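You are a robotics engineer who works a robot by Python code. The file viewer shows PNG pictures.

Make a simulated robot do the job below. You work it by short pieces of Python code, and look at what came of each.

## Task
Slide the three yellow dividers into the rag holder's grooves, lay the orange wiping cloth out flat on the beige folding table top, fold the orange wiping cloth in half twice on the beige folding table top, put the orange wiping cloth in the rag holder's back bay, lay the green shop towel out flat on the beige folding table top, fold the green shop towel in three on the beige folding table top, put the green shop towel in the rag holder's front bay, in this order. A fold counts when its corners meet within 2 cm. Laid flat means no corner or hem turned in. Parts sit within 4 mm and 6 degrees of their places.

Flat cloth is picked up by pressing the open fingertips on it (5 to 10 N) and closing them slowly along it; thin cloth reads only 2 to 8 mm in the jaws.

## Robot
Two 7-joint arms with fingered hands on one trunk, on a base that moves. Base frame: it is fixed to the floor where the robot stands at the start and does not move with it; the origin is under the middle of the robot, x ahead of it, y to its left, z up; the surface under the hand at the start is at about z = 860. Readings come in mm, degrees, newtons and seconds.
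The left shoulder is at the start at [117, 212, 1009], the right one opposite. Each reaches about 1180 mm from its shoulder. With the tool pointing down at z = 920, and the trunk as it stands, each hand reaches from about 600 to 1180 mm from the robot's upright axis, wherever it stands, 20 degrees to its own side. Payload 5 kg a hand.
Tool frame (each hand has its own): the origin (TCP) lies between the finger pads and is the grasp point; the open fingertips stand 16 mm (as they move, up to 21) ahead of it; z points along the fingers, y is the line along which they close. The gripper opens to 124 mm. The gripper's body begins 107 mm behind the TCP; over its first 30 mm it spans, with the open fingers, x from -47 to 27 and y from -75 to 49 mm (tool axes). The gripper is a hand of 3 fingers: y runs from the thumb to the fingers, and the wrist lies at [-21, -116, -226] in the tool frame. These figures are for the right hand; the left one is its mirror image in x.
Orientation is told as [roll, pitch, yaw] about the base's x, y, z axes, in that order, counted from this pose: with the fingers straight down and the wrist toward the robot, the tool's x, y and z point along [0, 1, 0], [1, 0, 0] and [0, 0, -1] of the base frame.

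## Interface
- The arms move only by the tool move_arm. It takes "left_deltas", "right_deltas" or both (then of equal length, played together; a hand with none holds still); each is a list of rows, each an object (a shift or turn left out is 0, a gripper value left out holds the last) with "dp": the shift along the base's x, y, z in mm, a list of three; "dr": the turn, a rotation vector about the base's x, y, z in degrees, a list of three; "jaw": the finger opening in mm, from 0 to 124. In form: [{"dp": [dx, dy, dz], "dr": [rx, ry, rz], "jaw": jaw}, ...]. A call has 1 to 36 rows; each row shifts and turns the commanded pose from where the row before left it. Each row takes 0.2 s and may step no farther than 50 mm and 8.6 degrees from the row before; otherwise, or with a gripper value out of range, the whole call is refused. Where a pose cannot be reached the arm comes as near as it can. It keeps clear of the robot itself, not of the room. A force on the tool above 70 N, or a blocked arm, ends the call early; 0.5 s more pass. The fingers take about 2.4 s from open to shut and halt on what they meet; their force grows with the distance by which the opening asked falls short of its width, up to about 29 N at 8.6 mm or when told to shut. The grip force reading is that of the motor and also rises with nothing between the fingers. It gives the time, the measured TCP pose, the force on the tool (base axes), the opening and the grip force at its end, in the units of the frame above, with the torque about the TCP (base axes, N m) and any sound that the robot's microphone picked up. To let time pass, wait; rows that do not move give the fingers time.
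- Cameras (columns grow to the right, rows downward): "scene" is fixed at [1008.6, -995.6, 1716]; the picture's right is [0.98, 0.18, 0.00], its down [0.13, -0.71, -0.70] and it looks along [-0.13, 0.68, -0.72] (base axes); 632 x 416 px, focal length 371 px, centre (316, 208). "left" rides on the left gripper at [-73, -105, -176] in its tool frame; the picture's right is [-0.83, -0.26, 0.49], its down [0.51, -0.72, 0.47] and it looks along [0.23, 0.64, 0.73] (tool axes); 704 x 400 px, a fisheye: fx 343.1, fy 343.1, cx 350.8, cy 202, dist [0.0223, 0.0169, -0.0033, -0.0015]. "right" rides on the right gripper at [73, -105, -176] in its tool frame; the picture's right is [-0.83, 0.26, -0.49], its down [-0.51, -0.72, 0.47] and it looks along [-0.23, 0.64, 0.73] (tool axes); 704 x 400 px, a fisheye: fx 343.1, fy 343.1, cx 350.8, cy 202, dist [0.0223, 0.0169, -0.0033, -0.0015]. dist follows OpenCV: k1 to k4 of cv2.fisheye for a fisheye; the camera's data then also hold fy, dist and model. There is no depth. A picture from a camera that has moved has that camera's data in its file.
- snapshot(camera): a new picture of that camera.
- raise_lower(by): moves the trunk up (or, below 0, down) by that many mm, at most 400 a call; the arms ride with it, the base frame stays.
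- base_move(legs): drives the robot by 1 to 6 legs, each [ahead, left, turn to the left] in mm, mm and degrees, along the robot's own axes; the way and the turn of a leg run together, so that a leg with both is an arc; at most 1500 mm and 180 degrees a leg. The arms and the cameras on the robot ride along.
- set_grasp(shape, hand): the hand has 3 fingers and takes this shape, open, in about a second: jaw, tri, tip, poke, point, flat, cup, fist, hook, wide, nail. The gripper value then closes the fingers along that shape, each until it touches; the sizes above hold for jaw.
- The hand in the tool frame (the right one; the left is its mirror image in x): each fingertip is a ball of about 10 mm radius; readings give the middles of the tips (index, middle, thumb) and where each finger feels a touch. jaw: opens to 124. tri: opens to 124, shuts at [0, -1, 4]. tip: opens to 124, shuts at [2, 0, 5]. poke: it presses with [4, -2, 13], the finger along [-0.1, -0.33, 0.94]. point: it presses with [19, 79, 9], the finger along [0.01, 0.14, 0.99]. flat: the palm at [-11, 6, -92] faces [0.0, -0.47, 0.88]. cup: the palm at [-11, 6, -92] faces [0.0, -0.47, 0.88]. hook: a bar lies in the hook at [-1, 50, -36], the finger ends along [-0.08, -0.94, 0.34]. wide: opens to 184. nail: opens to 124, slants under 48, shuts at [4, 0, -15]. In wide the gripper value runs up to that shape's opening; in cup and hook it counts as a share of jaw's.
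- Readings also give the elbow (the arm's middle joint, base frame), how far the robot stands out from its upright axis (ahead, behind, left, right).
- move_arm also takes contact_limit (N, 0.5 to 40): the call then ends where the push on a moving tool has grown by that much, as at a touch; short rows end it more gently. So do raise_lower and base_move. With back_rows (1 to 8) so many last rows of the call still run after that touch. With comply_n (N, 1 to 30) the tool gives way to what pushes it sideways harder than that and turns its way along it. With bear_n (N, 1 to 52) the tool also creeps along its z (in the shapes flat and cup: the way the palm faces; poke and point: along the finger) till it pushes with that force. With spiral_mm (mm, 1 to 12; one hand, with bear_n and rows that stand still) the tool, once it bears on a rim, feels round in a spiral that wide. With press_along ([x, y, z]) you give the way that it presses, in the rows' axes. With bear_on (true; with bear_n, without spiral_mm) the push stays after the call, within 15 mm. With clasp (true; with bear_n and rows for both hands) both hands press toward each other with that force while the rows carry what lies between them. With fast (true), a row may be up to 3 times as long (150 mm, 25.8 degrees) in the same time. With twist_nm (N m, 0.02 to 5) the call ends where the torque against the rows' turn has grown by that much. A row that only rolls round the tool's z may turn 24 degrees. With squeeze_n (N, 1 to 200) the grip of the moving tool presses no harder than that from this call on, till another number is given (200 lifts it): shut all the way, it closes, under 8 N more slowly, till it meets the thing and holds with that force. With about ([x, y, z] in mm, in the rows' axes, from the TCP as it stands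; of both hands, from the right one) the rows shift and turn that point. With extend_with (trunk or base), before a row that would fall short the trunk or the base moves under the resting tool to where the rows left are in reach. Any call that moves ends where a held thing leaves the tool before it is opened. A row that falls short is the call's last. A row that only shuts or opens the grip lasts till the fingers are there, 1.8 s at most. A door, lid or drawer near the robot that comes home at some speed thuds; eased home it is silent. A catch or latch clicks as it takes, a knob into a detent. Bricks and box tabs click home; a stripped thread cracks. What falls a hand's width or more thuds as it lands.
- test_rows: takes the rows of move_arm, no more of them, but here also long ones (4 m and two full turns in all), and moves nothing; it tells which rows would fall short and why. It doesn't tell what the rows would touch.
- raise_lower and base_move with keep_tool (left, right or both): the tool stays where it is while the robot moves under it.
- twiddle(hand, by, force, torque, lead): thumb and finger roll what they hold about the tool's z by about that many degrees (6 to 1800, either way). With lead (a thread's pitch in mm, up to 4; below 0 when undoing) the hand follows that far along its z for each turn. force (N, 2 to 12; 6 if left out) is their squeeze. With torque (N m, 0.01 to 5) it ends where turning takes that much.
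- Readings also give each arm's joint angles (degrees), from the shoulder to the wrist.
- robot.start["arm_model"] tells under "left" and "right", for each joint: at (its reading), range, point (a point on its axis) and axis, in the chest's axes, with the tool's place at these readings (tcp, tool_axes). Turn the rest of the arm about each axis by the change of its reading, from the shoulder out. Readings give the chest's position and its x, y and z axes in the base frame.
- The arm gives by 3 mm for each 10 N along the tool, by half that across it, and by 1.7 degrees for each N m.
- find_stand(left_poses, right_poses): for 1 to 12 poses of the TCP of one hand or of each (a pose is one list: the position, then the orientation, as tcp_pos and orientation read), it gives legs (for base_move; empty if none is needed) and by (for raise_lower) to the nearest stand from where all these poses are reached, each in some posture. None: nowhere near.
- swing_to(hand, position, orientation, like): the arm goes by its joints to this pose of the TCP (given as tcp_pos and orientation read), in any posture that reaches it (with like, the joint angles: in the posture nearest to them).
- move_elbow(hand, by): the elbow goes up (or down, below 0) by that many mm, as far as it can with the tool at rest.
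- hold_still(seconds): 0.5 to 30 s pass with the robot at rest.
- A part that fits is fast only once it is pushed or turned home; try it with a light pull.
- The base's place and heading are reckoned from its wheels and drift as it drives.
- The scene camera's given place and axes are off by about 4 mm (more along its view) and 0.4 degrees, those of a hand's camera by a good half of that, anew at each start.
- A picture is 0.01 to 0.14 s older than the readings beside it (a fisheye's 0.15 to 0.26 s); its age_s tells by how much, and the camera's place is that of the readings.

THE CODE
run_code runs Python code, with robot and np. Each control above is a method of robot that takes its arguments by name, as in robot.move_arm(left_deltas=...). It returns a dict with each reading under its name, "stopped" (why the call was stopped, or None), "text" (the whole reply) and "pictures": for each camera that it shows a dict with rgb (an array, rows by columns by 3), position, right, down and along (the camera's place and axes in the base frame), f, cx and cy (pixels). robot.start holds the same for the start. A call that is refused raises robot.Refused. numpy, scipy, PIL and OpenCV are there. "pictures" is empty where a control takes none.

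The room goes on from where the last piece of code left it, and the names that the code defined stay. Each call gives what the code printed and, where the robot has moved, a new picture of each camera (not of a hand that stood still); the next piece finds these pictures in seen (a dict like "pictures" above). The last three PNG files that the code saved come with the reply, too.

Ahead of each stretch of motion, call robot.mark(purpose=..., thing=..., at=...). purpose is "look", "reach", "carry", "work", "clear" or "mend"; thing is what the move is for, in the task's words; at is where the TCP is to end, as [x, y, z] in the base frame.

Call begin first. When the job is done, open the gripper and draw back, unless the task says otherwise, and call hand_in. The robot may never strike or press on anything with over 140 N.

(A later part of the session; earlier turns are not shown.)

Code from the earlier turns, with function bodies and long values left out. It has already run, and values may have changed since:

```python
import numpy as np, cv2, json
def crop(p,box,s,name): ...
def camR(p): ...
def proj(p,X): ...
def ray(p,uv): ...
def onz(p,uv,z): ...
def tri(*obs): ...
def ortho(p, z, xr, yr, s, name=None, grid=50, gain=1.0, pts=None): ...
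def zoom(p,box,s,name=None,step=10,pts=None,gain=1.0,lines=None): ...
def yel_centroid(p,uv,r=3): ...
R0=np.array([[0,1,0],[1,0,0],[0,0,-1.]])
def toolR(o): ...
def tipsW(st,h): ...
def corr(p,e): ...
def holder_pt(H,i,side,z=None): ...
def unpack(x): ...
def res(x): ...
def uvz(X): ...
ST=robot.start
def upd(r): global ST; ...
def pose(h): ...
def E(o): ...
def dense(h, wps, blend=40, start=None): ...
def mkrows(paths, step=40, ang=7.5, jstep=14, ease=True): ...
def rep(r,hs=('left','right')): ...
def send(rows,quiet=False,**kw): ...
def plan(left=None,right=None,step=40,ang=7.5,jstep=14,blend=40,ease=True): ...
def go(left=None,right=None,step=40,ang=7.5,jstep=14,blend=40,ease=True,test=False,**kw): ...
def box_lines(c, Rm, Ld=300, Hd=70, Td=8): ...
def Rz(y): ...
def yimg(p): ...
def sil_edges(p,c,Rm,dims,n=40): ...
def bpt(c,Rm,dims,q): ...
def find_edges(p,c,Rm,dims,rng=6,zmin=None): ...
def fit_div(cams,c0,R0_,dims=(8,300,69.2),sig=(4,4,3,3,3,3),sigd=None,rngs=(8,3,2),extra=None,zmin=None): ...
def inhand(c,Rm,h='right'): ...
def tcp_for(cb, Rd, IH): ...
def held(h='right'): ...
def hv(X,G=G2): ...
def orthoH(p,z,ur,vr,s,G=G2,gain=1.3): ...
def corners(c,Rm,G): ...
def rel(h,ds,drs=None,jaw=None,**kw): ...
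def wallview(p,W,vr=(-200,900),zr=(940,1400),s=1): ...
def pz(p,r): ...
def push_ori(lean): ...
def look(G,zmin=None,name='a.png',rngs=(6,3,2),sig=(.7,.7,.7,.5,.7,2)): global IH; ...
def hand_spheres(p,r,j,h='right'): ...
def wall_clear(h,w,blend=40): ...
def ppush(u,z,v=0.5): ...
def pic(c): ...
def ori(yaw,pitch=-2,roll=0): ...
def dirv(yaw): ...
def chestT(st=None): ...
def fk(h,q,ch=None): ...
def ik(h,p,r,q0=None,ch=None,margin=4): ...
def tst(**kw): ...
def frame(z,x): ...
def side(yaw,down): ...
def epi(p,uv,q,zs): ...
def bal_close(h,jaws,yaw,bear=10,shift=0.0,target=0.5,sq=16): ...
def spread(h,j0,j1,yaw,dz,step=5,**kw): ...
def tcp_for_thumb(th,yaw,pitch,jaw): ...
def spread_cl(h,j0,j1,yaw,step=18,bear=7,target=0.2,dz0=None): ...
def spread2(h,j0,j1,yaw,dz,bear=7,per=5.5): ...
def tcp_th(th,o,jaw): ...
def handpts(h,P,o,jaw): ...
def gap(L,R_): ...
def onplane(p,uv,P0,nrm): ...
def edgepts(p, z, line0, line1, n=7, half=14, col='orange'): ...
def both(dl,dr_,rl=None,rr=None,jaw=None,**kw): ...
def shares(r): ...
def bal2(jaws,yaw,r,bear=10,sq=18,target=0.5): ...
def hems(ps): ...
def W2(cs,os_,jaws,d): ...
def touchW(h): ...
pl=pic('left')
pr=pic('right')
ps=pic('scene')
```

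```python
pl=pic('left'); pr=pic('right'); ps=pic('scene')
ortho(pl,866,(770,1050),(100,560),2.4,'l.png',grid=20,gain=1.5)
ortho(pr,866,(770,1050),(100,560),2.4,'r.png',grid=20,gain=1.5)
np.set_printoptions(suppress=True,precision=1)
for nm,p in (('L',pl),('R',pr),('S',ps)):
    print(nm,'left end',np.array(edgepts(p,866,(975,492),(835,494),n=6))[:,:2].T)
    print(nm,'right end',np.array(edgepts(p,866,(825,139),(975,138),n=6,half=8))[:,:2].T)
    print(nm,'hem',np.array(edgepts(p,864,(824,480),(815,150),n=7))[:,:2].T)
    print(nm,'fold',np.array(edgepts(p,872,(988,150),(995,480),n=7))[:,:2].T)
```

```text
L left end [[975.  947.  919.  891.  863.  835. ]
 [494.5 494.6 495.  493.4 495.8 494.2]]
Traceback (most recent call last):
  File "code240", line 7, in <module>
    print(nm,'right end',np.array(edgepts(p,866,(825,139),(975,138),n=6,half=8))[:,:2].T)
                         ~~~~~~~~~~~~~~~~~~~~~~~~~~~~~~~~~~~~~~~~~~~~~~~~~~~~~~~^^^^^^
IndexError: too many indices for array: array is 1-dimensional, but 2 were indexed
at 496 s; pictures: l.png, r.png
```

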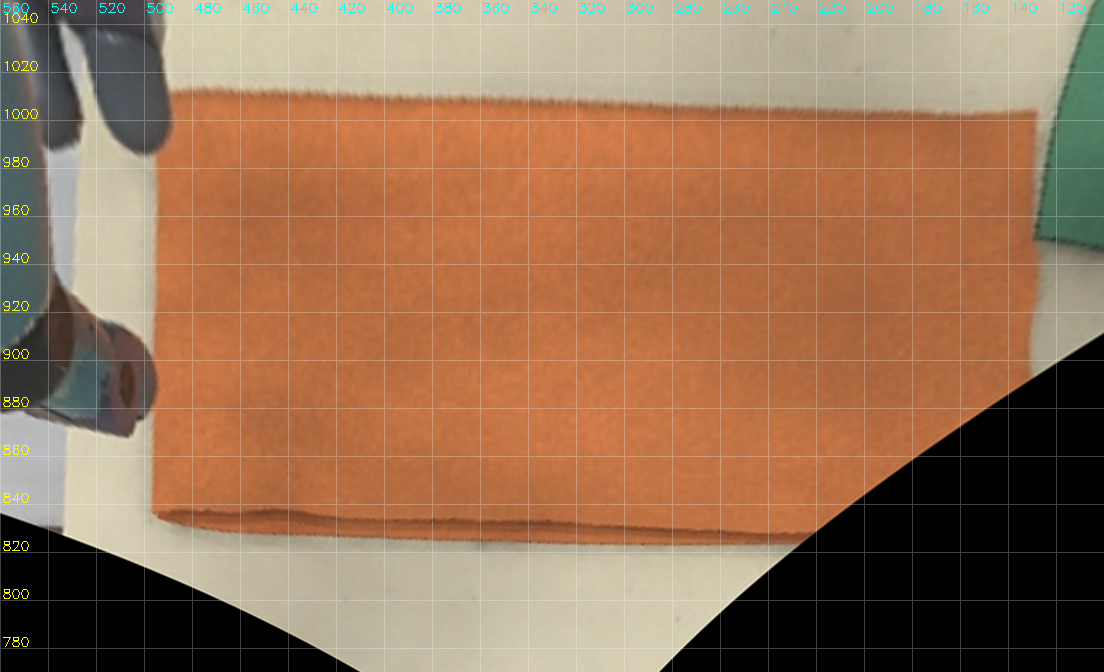

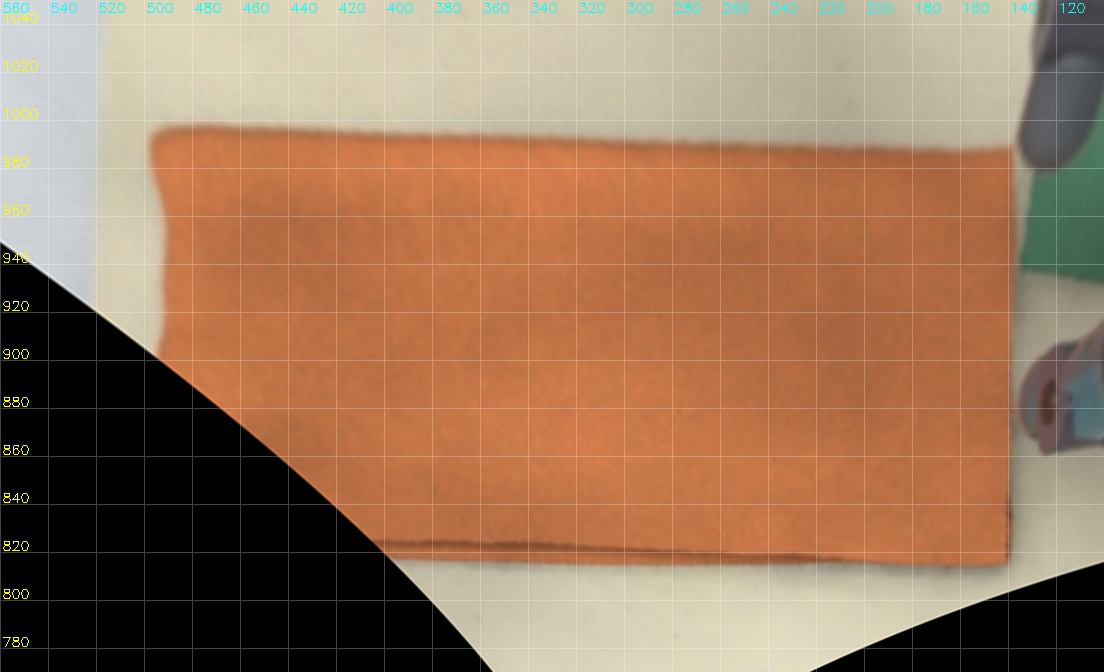

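```python
print(ST['left_elbow'] if 'left_elbow' in ST else None, ST.get('right_elbow'), ST.get('left_joints'))
o2=ori(-91,0)
WL=[((885,380,965),ori(-50,-5),52),((893,315,935),o2,56),((893,315,890),o2,56),((893,315,1060),o2,56),((790,315,1095),o2,56),((790,105,888),o2,56),((790,50,890),ori(-91,13),56)]
r=tst(left=WL); print(r['text'][:400])
```

```text
[365.6, 788.3, 1101.0] [512.3, -257.8, 1225.7] None
30 rows: left hand would fall short: row 28, 29, 30 (row 28: the arm would meet the other arm; short by 34.0 mm and 5.0 degrees; the last pose is in reach with the trunk moved by -100.0 mm; with extend_with the robot looks for a place from which the rows are in reach)
left hand would fall short: row 28, 29, 30 (row 28: the arm would meet the other arm; short by 34.0 mm and 5.0 degrees; the last pose is in reach with the trunk moved by -100.0 mm; with extend_with the robot looks for a place from which the rows are in reach)
left fingertips at the last pose, as now bent (base frame): [[780.0, 20.0, 878.0], [804.0, 20.0, 878.0], [791.0, 79.0, 893.0]]
at 496 s; pictures: scene
```

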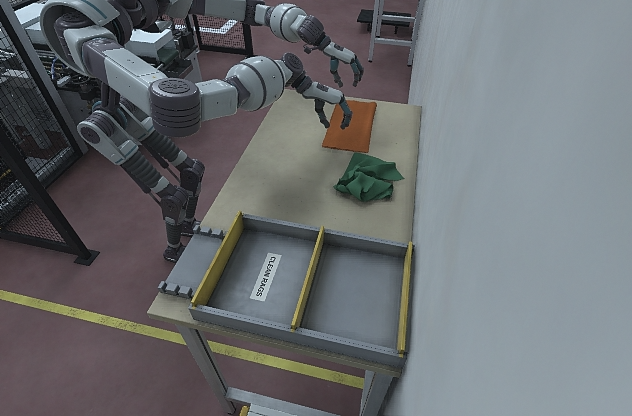

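```python
WL=[((885,400,965),ori(-45,-7),50),((893,315,930),o2,56),((893,315,905),o2,56)]
WR=[((800,20,1020),ori(-5,-8),46),((720,-130,1070),ori(-8,-4),46),((700,-170,1080),ori(-10,-2),46)]
r=tst(left=WL,right=WR)
if 'every row' in r['text']:
    robot.mark(purpose='reach',thing='orange wiping cloth',at=[893,315,887])
    r=go(left=WL,right=WR)
    print(ST['left_elbow'],ST['right_elbow'])
    pl=pic('left'); ps=pic('scene')
    ortho(pl,866,(770,1050),(100,560),2.4,'l.png',grid=20,gain=1.5)
    ortho(ps,866,(770,1050),(100,560),2.4,'s.png',grid=20,gain=1.3)
    print(tipsW(ST,'left'))
```

```text
15 rows: every row is in reach
left [892.4, 314.5, 902.1] [-0.1, -0.1, -91.2] F [-0.8, 0.0, -1.7] T [0.03, 0.01, 0.01] w 55.6 g 0.0
right [698.5, -170.6, 1080.4] [-0.2, -2.2, -10.2] F [0.5, -0.3, -0.8] T [-0.02, -0.01, -0.02] w 44.0 g 0.0
  | left joints allow a turn about the tool's z of: [100.0, -230.0] / right joints allow a turn about the tool's z of: [310.0, -30.0]
[514.8, 617.9, 1113.7] [243.5, -467.0, 1279.4]
[[882.5 277.9 896.4]
 [907.4 275.7 896.5]
 [893.6 353.6 898.8]]
at 499 s; pictures: scene, right, left, l.png, s.png
```

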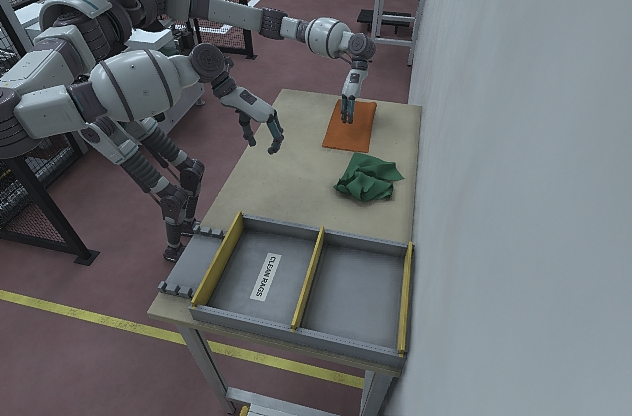

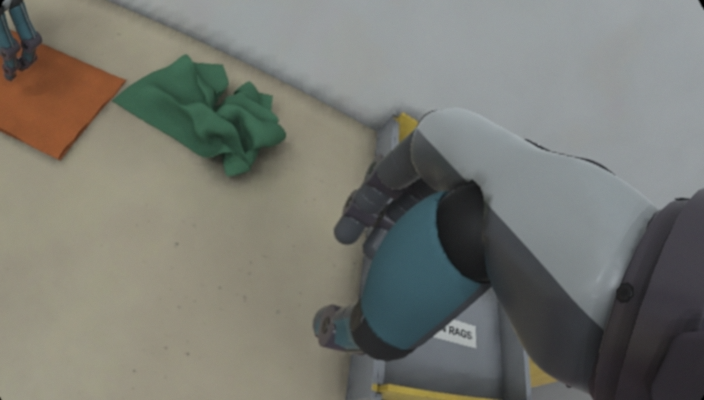

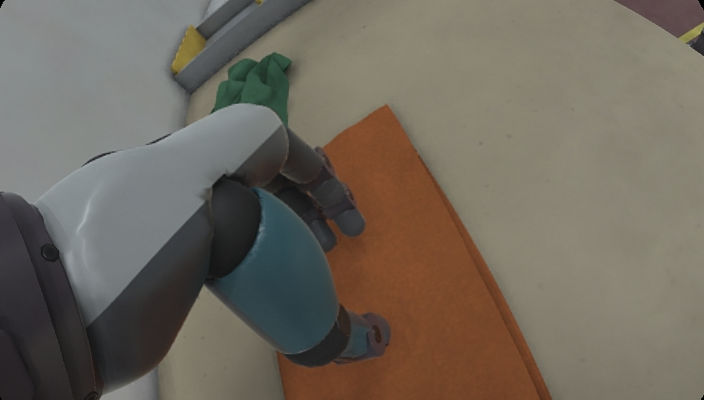

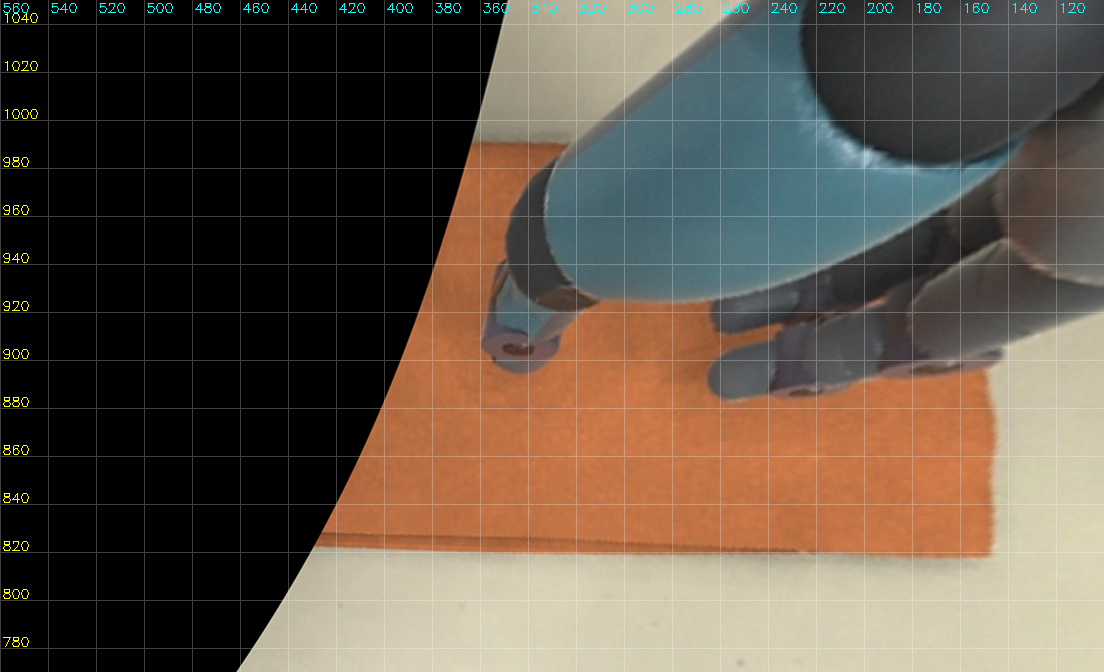

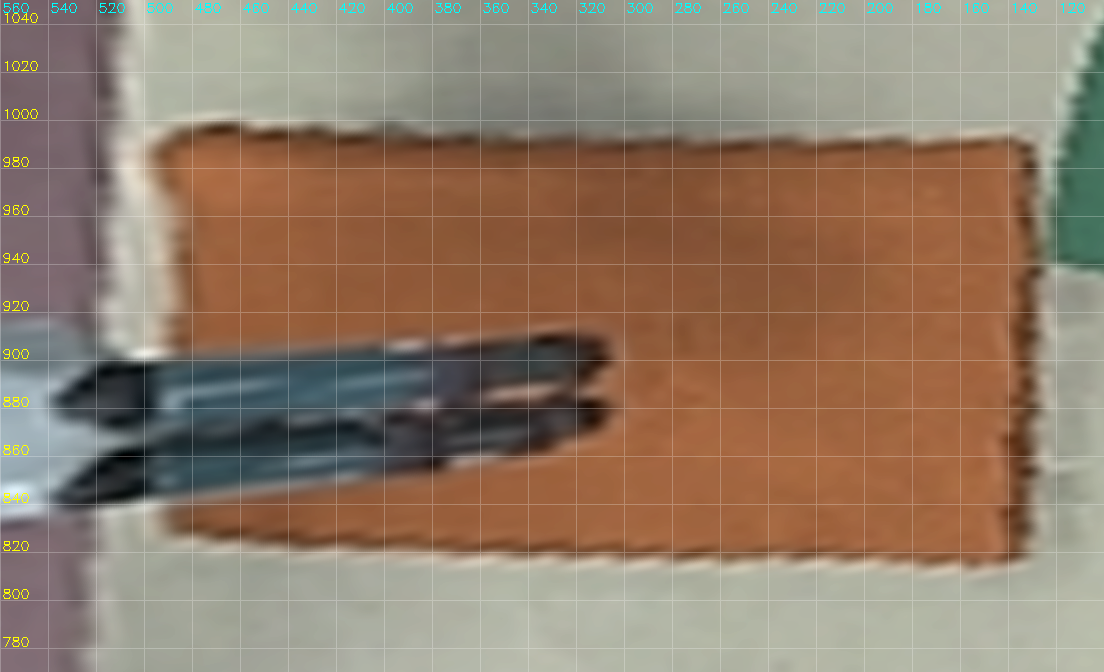

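```python
robot.mark(purpose='work',thing='orange wiping cloth',at=[893,317,880])
r=rel('left',[[0,2,-10],[0,0,-6]],drs=[[0,0,0],[0,0,0]],quiet=True)
r=bal_close('left',[56,56,40,24],-91,bear=10,sq=18)
print(tipsW(ST,'left'))
r=rel('left',[[0,0,0]]*7,jaw=[18,13,8,3,0,0,0],bear_n=8,squeeze_n=20)
print(tipsW(ST,'left'))
pl=pic('left'); ps=pic('scene')
zoom(pl,(250,120,560,400),3,'l.png',gain=1.5)
ortho(ps,866,(770,1050),(100,560),2.4,'s.png',grid=20,gain=1.3)
```

```text
56 w 55.5 g 0.0 share 1.26 spread 77 F 1.6 [0.1, -0.4, -91.2] [890.6, 315.5, 878.3] next dp -0.82
40 w 39.4 g 10.7 share 0.02 spread 54 F 9.6 [0.2, -0.6, -91.2] [892.6, 315.2, 876.2] next dp 1.12
24 w 21.2 g 3.4 share 0.88 spread 31 F 8.8 [0.2, -0.2, -91.2] [891.4, 313.9, 876.2] next dp -1.20
[[882.9 298.3 873.5]
 [906.  294.2 873.6]
 [890.8 326.8 875.7]]
left [890.7, 315.0, 875.7] [0.0, 0.1, -91.2] F [0.7, -1.2, 8.2] T [-0.02, 0.04, 0.01] w 8.1 g 20.2
  | left joints allow a turn about the tool's z of: [70.0, -230.0]
[[881.1 304.7 872.9]
 [905.4 303.6 872.4]
 [890.9 319.3 875.4]]
at 508 s; pictures: scene, left, l.png, s.png
```

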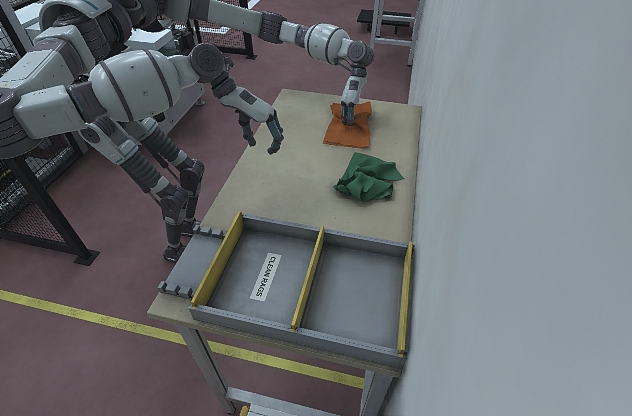

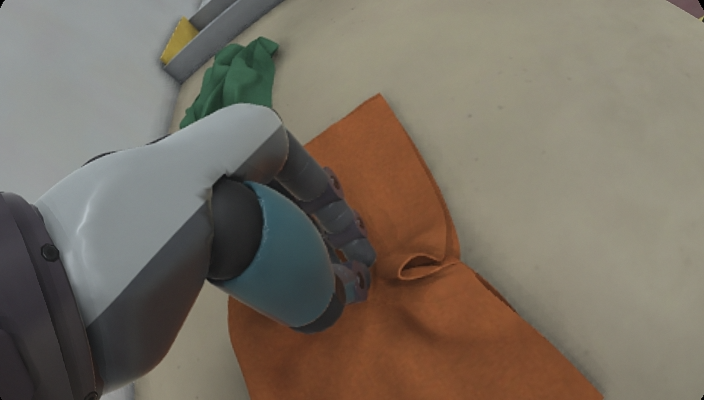

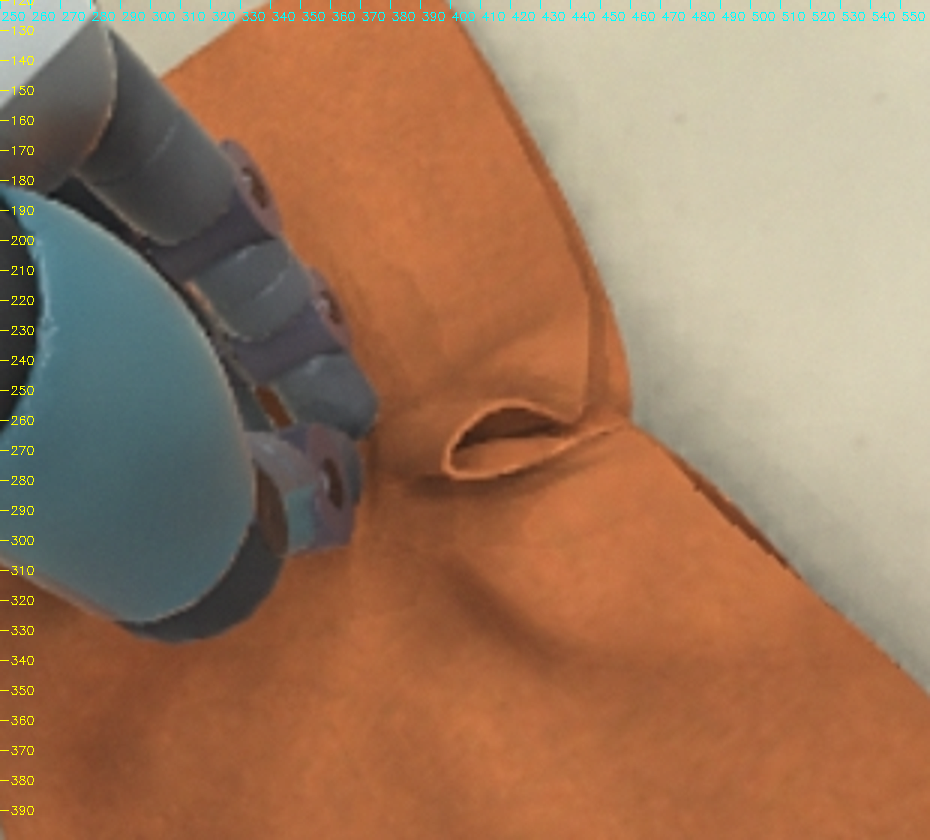

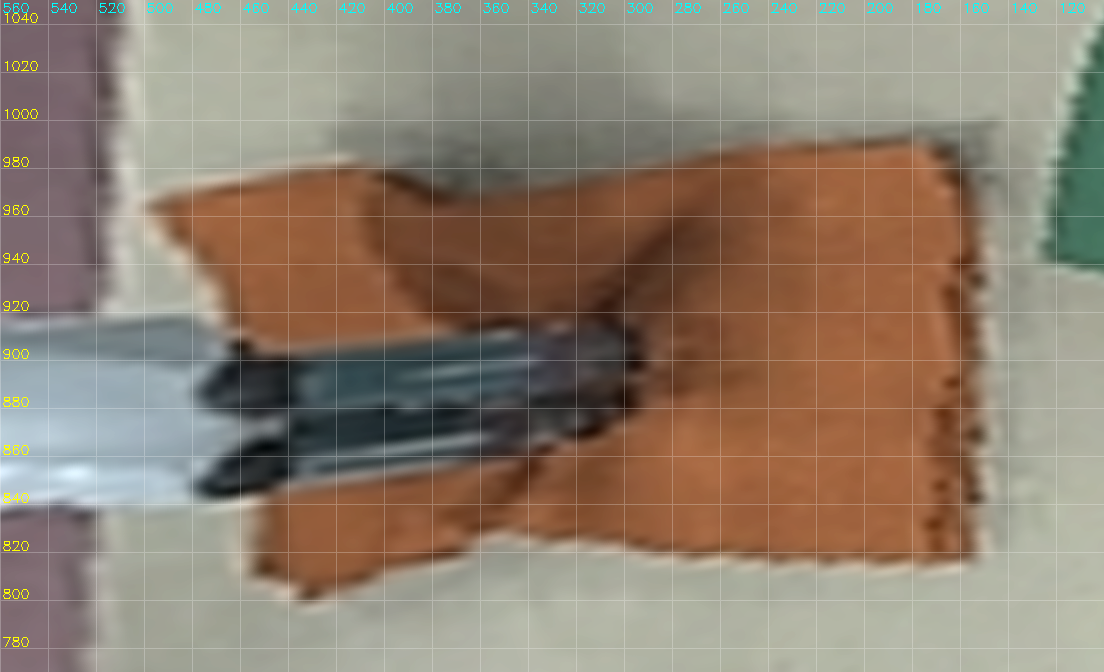

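```python
pr=pic('right')
zoom(pr,(0,0,160,170),6,'r.png',gain=1.5)
zoom(ps,(312,90,385,155),13,'s.png',gain=1.3)
zoom(pl,(370,200,530,340),7,'l.png',gain=1.6)
```

```text
at 508 s; pictures: r.png, s.png, l.png
```

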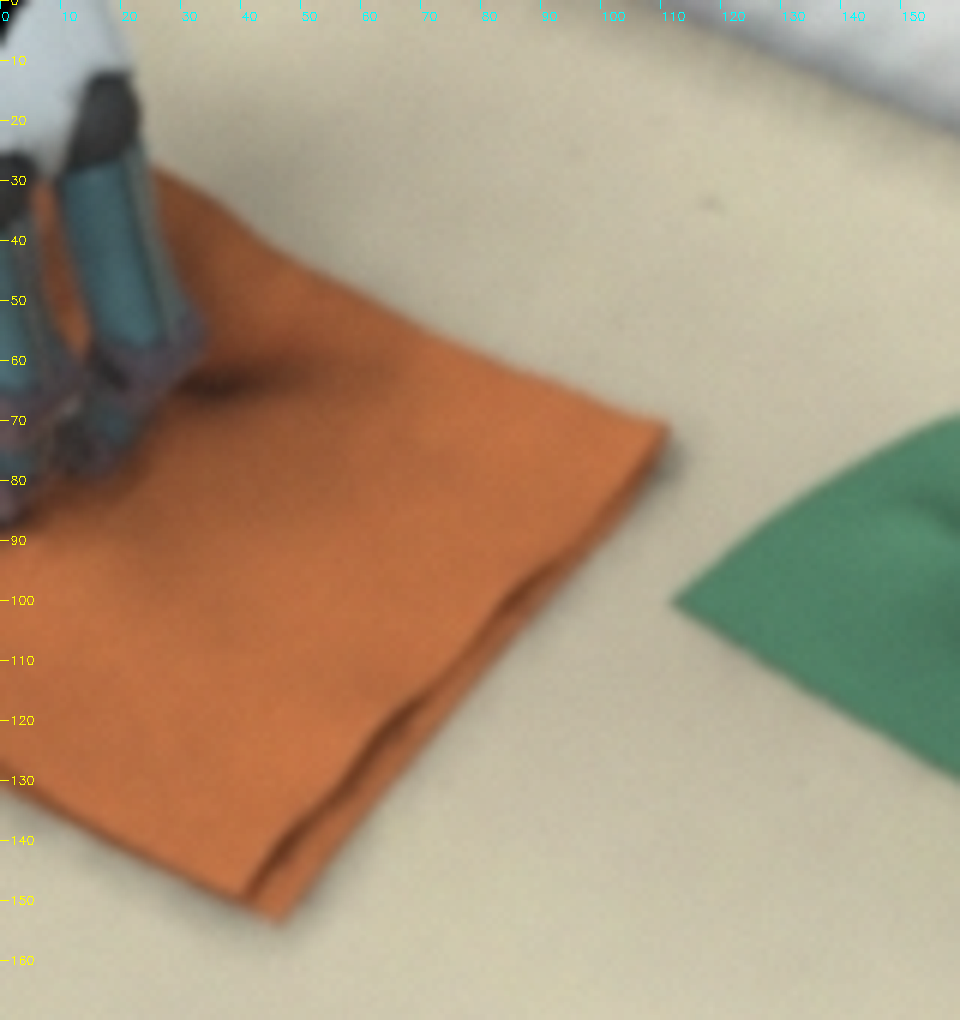

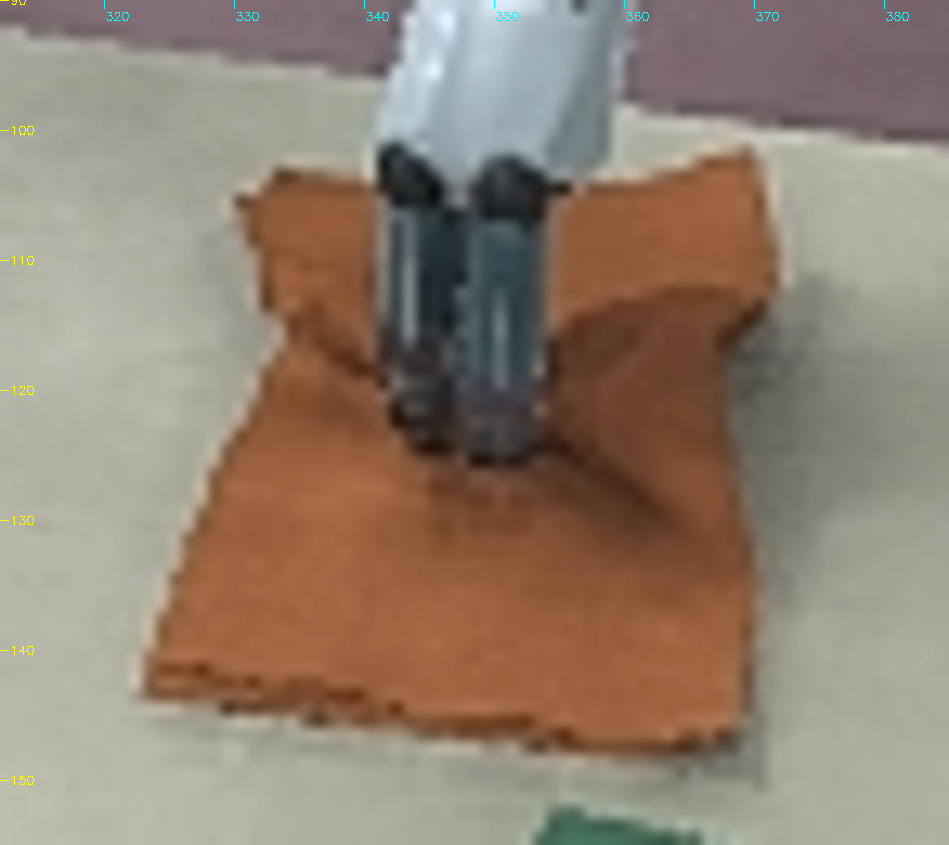

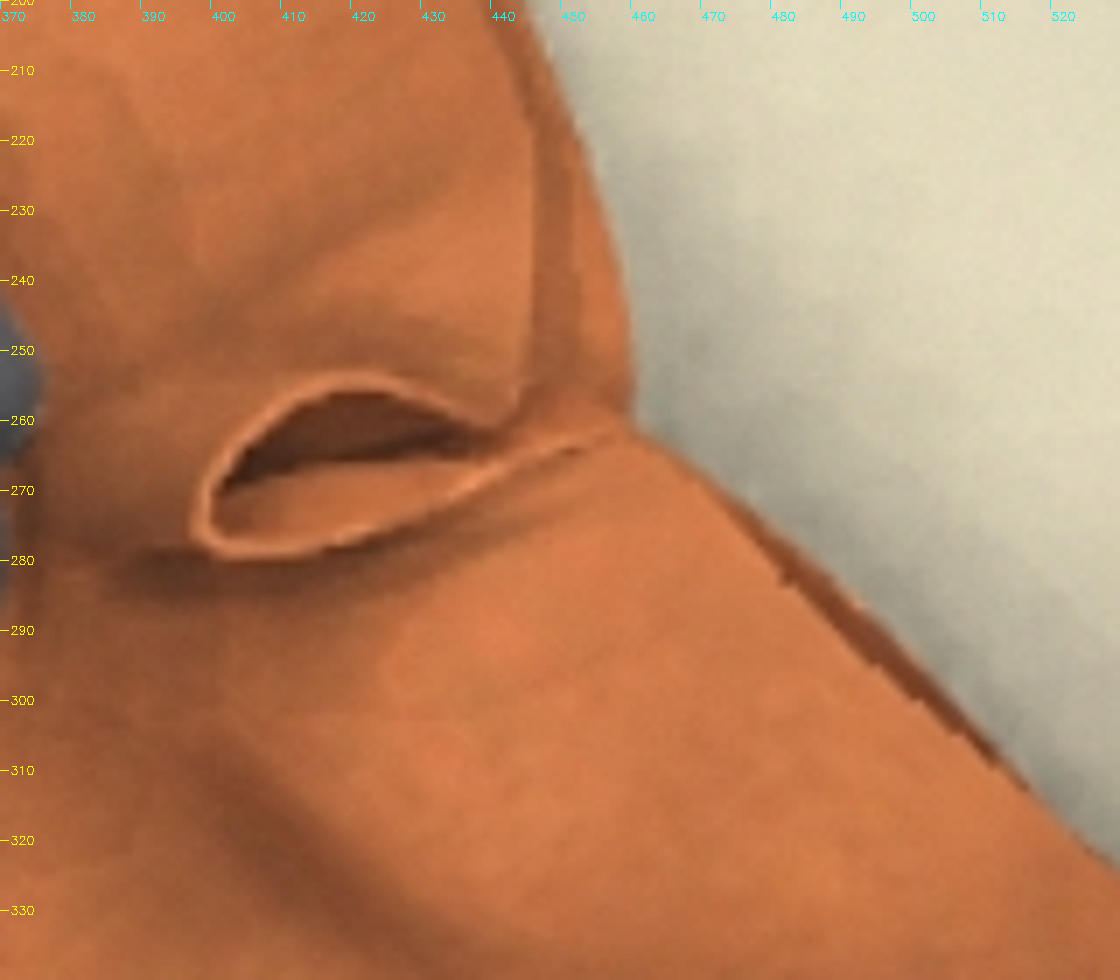

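```python
robot.mark(purpose='work',thing='orange wiping cloth',at=[891,315,1085])
r=rel('left',[[0,0,6],[0,0,10],[0,0,14],[0,0,14],[0,0,8],[0,0,3]])
pl=pic('left'); ps=pic('scene'); pr=pic('right')
zoom(pl,(250,120,560,400),3,'l.png',gain=1.5)
zoom(ps,(312,80,385,155),12,'s.png',gain=1.3)
```

```text
left [893.1, 316.4, 925.8] [0.0, 0.2, -91.2] F [-0.9, 0.2, -0.5] T [-0.02, 0.01, 0.02] w 4.2 g 19.8
  | left joints allow a turn about the tool's z of: [100.0, -230.0]
at 510 s; pictures: scene, left, l.png, s.png
```

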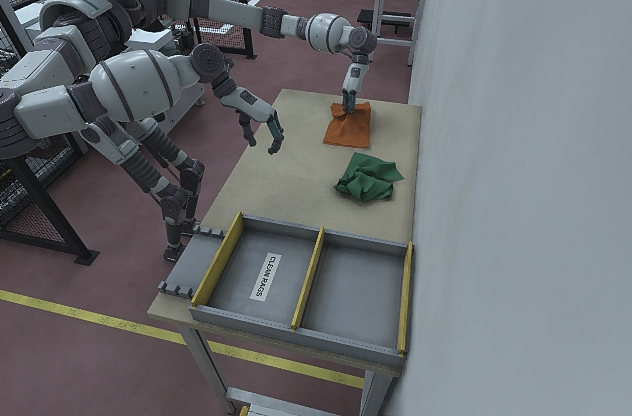

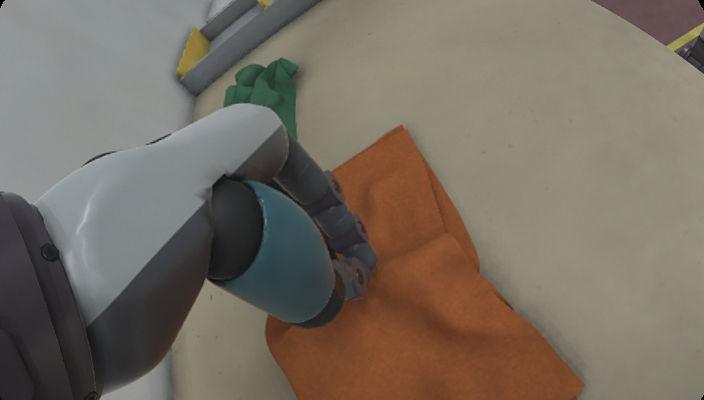

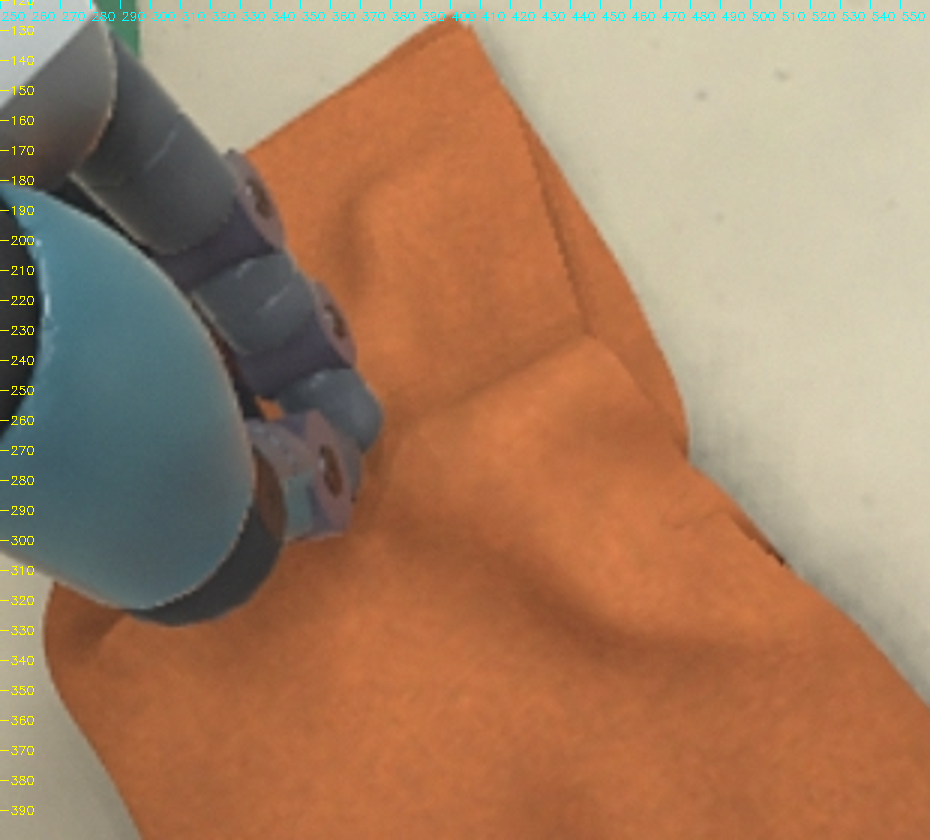

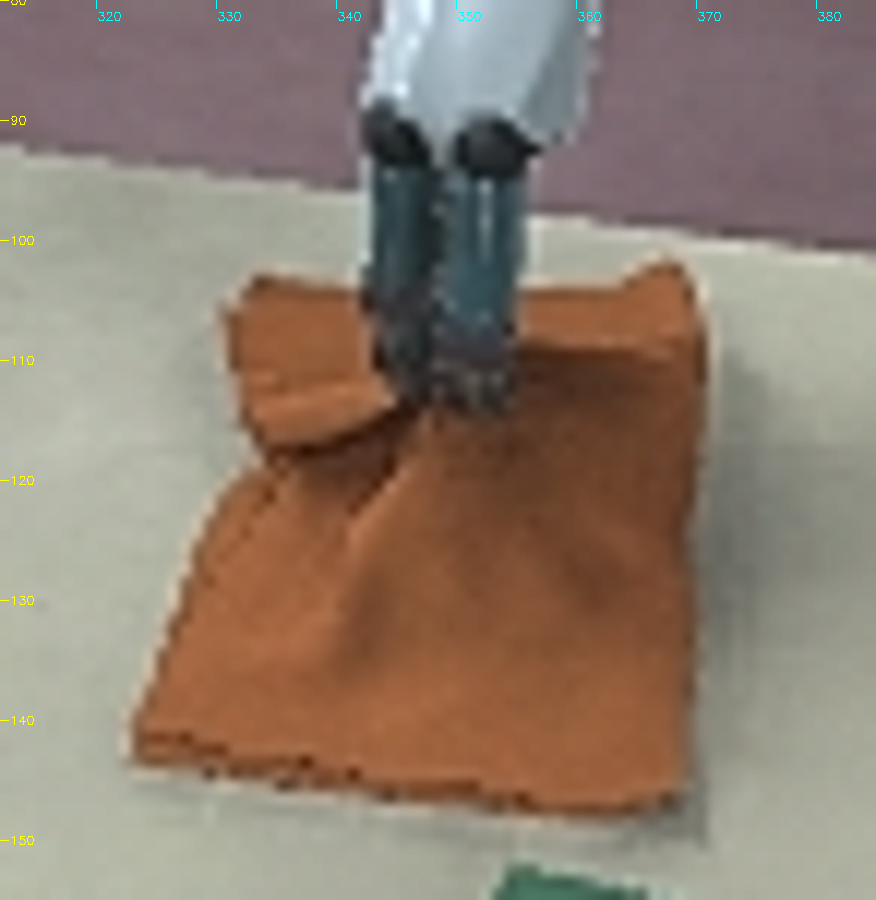

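```python
zoom(pr,(0,0,160,170),6,'r.png',gain=1.5)
zoom(pl,(370,200,530,340),7,'l.png',gain=1.6)
print(tri((pl,(478,272)),(ps,(333.5,118.5))))
print(tri((pl,(445,232)),(ps,(335,117.5))))
print(tipsW(ST,'left'))
for q in ([891,316,920],[891,316,865],[830,316,865],[830,316,890]): print(q,proj(ps,np.array(q,float)),proj(pl,np.array(q,float)),proj(pr,np.array(q,float)))
```

```text
(array([828.2, 333.7, 865.7]), [1.8, 0.3])
(array([836. , 305.3, 889.1]), [4.6, 0.8])
[[885.1 309.5 923.4]
 [908.1 306.9 922.3]
 [893.4 319.  925.2]]
[891, 316, 920] [348.6 110.7] [357.7 272.6] [-6.4 49.4]
[891, 316, 865] [347.7 122.6] [392.4 294.7] [-0.1 79.2]
[830, 316, 865] [333. 121.] [463.6 254.8] [-27.3 106. ]
[830, 316, 890] [333.2 115.7] [455.4 242. ] [-31.7  92.9]
at 510 s; pictures: r.png, l.png
```

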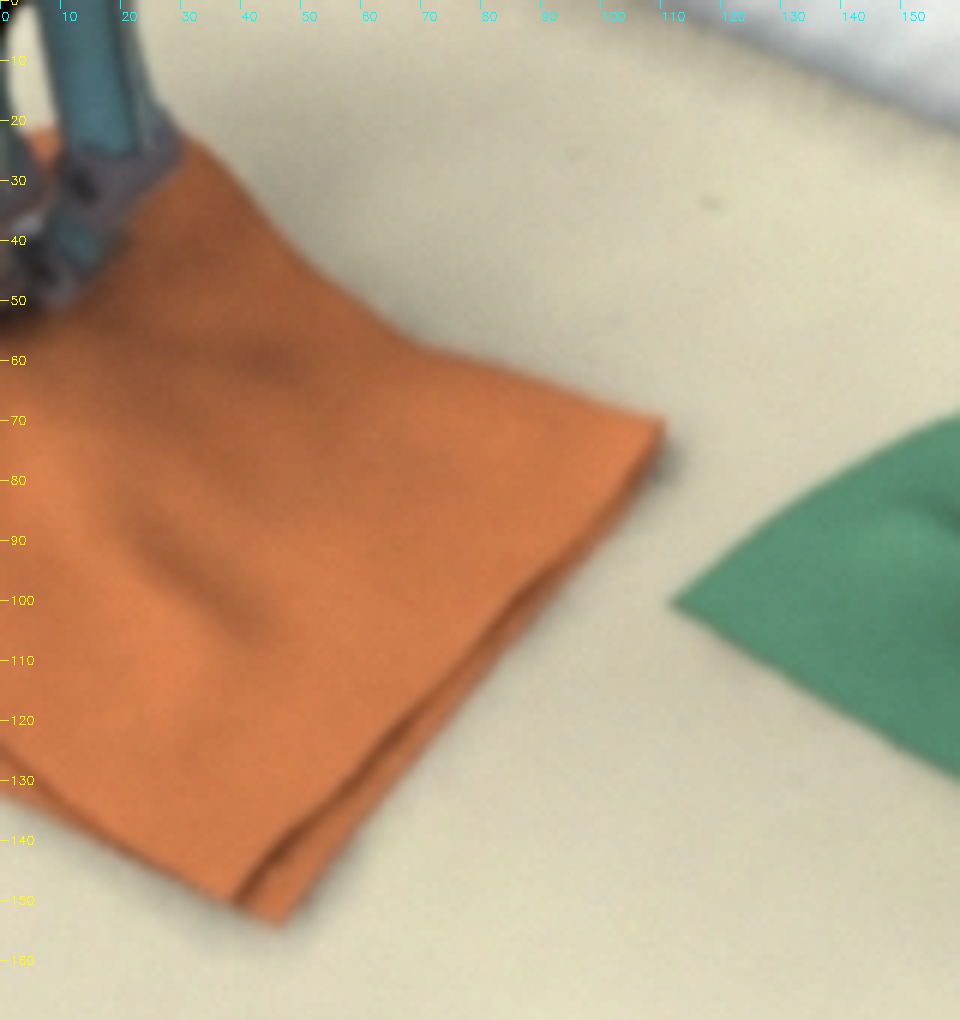

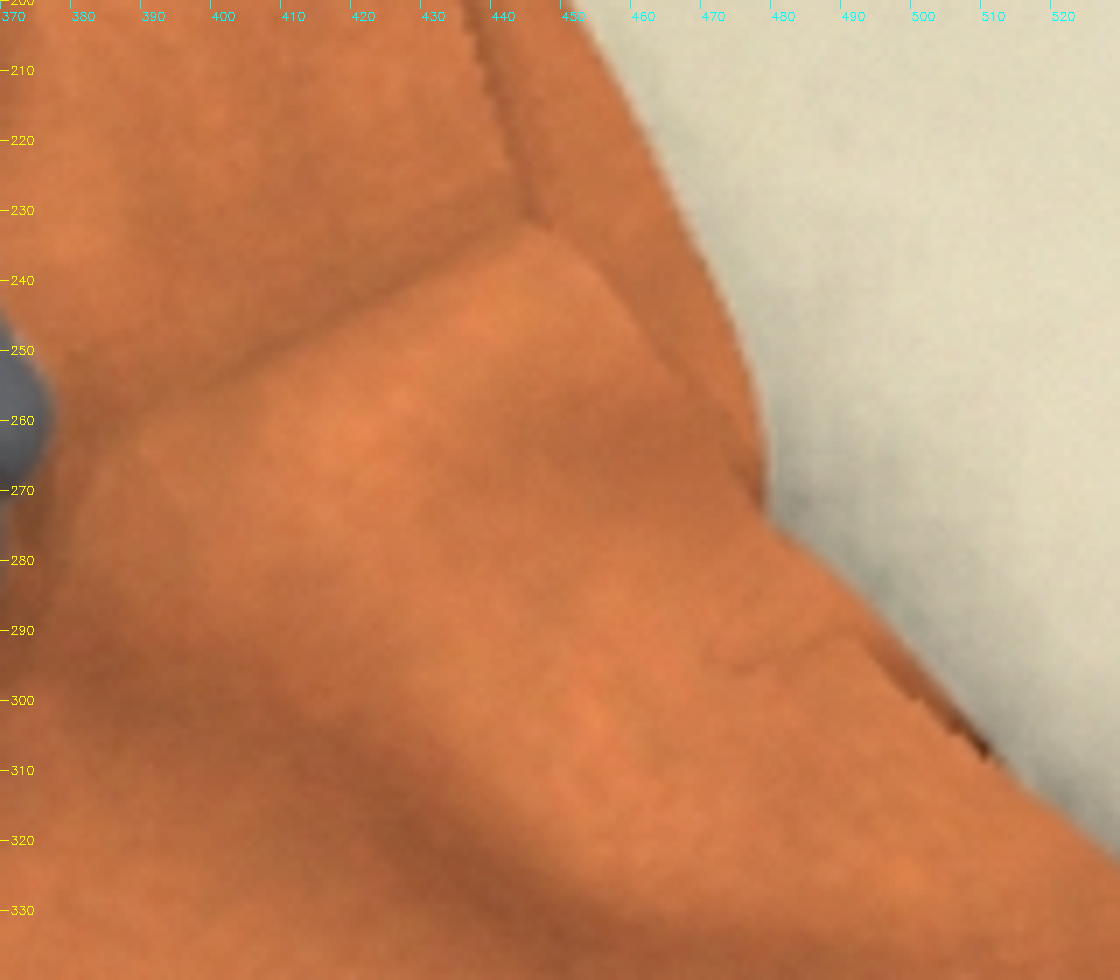

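```python
r=rel('left',[[0,0,8],[0,0,12],[0,0,12],[0,0,6],[0,0,2]])
pl=pic('left'); ps=pic('scene'); pr=pic('right')
zoom(pl,(250,120,560,400),3,'l.png',gain=1.5)
zoom(ps,(312,80,385,155),12,'s.png',gain=1.3)
zoom(pr,(0,0,160,170),5,'r.png',gain=1.5)
```

```text
STOPPED: stopped in row 3 (left hand): the held thing left the tool; the commanded pose is now the measured one
left [891.7, 316.7, 935.3] [-0.1, 0.2, -91.2] F [1.0, 0.6, 0.8] T [0.01, 0.02, 0.01] w 0.0 g 15.7
  | left joints allow a turn about the tool's z of: [100.0, -230.0] / stopped in row 3 (left hand): the held thing left the tool; the commanded pose is now the measured one
at 513 s; pictures: scene, left, l.png, s.png, r.png
```

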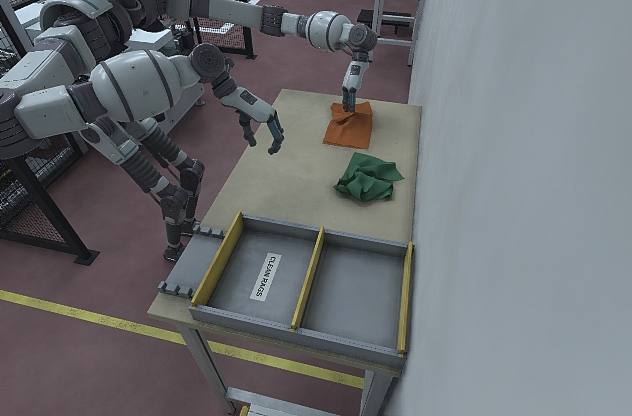

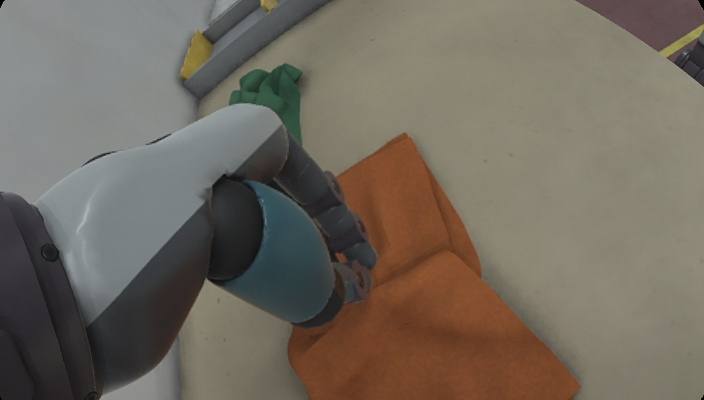

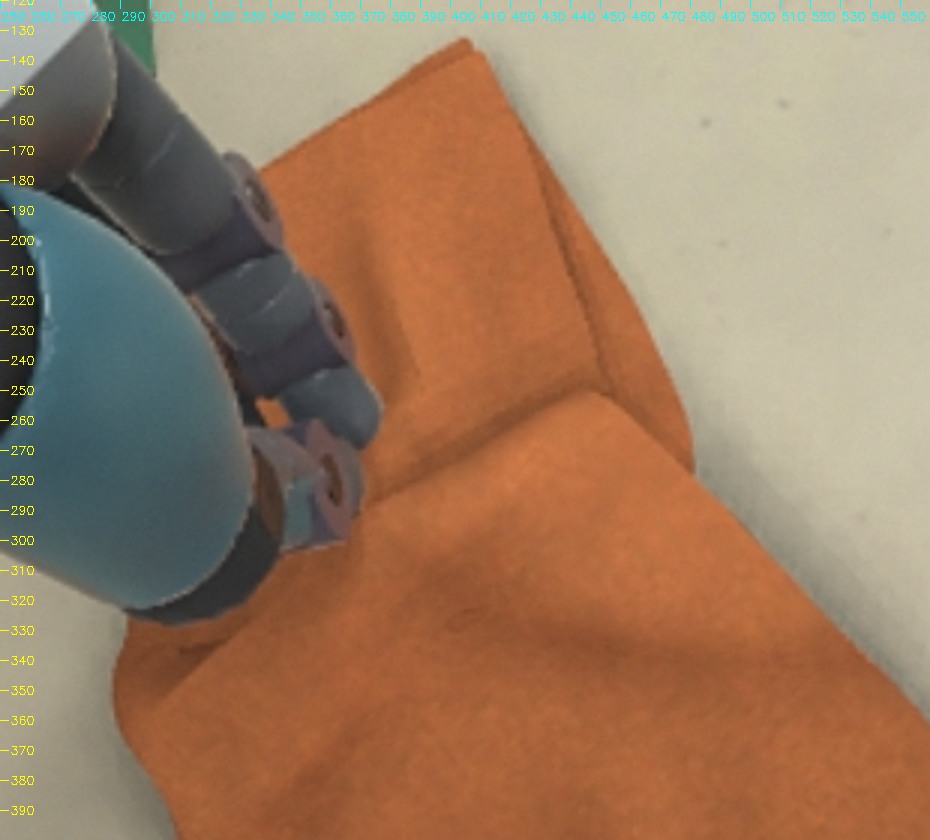

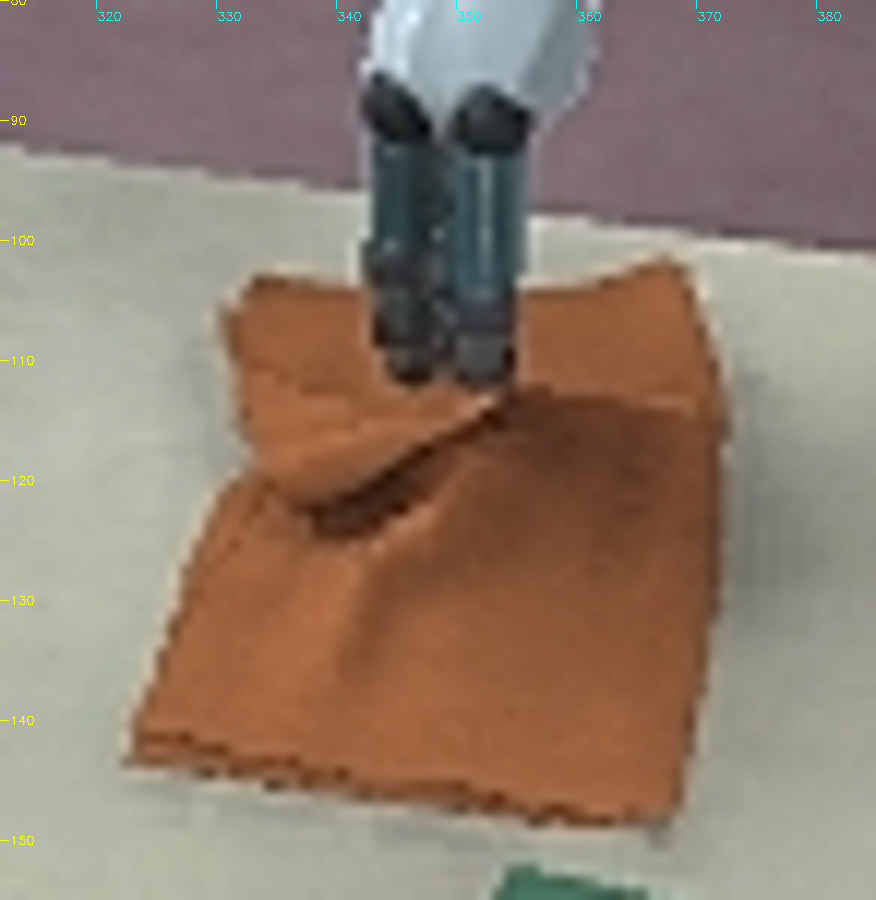

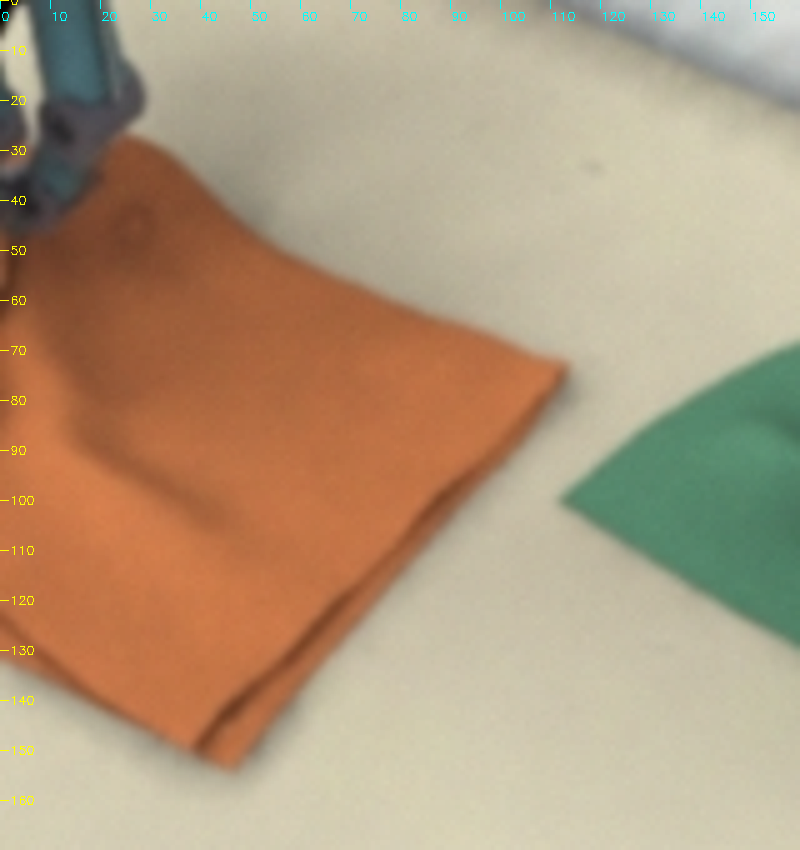

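```python
ortho(pl,866,(770,1050),(100,560),2.4,'l.png',grid=20,gain=1.5)
ortho(ps,866,(770,1050),(100,560),2.4,'s.png',grid=20,gain=1.3)
ortho(pr,866,(770,1050),(100,560),2.4,'r.png',grid=20,gain=1.3)
```

```text
at 513 s; pictures: l.png, s.png, r.png
```

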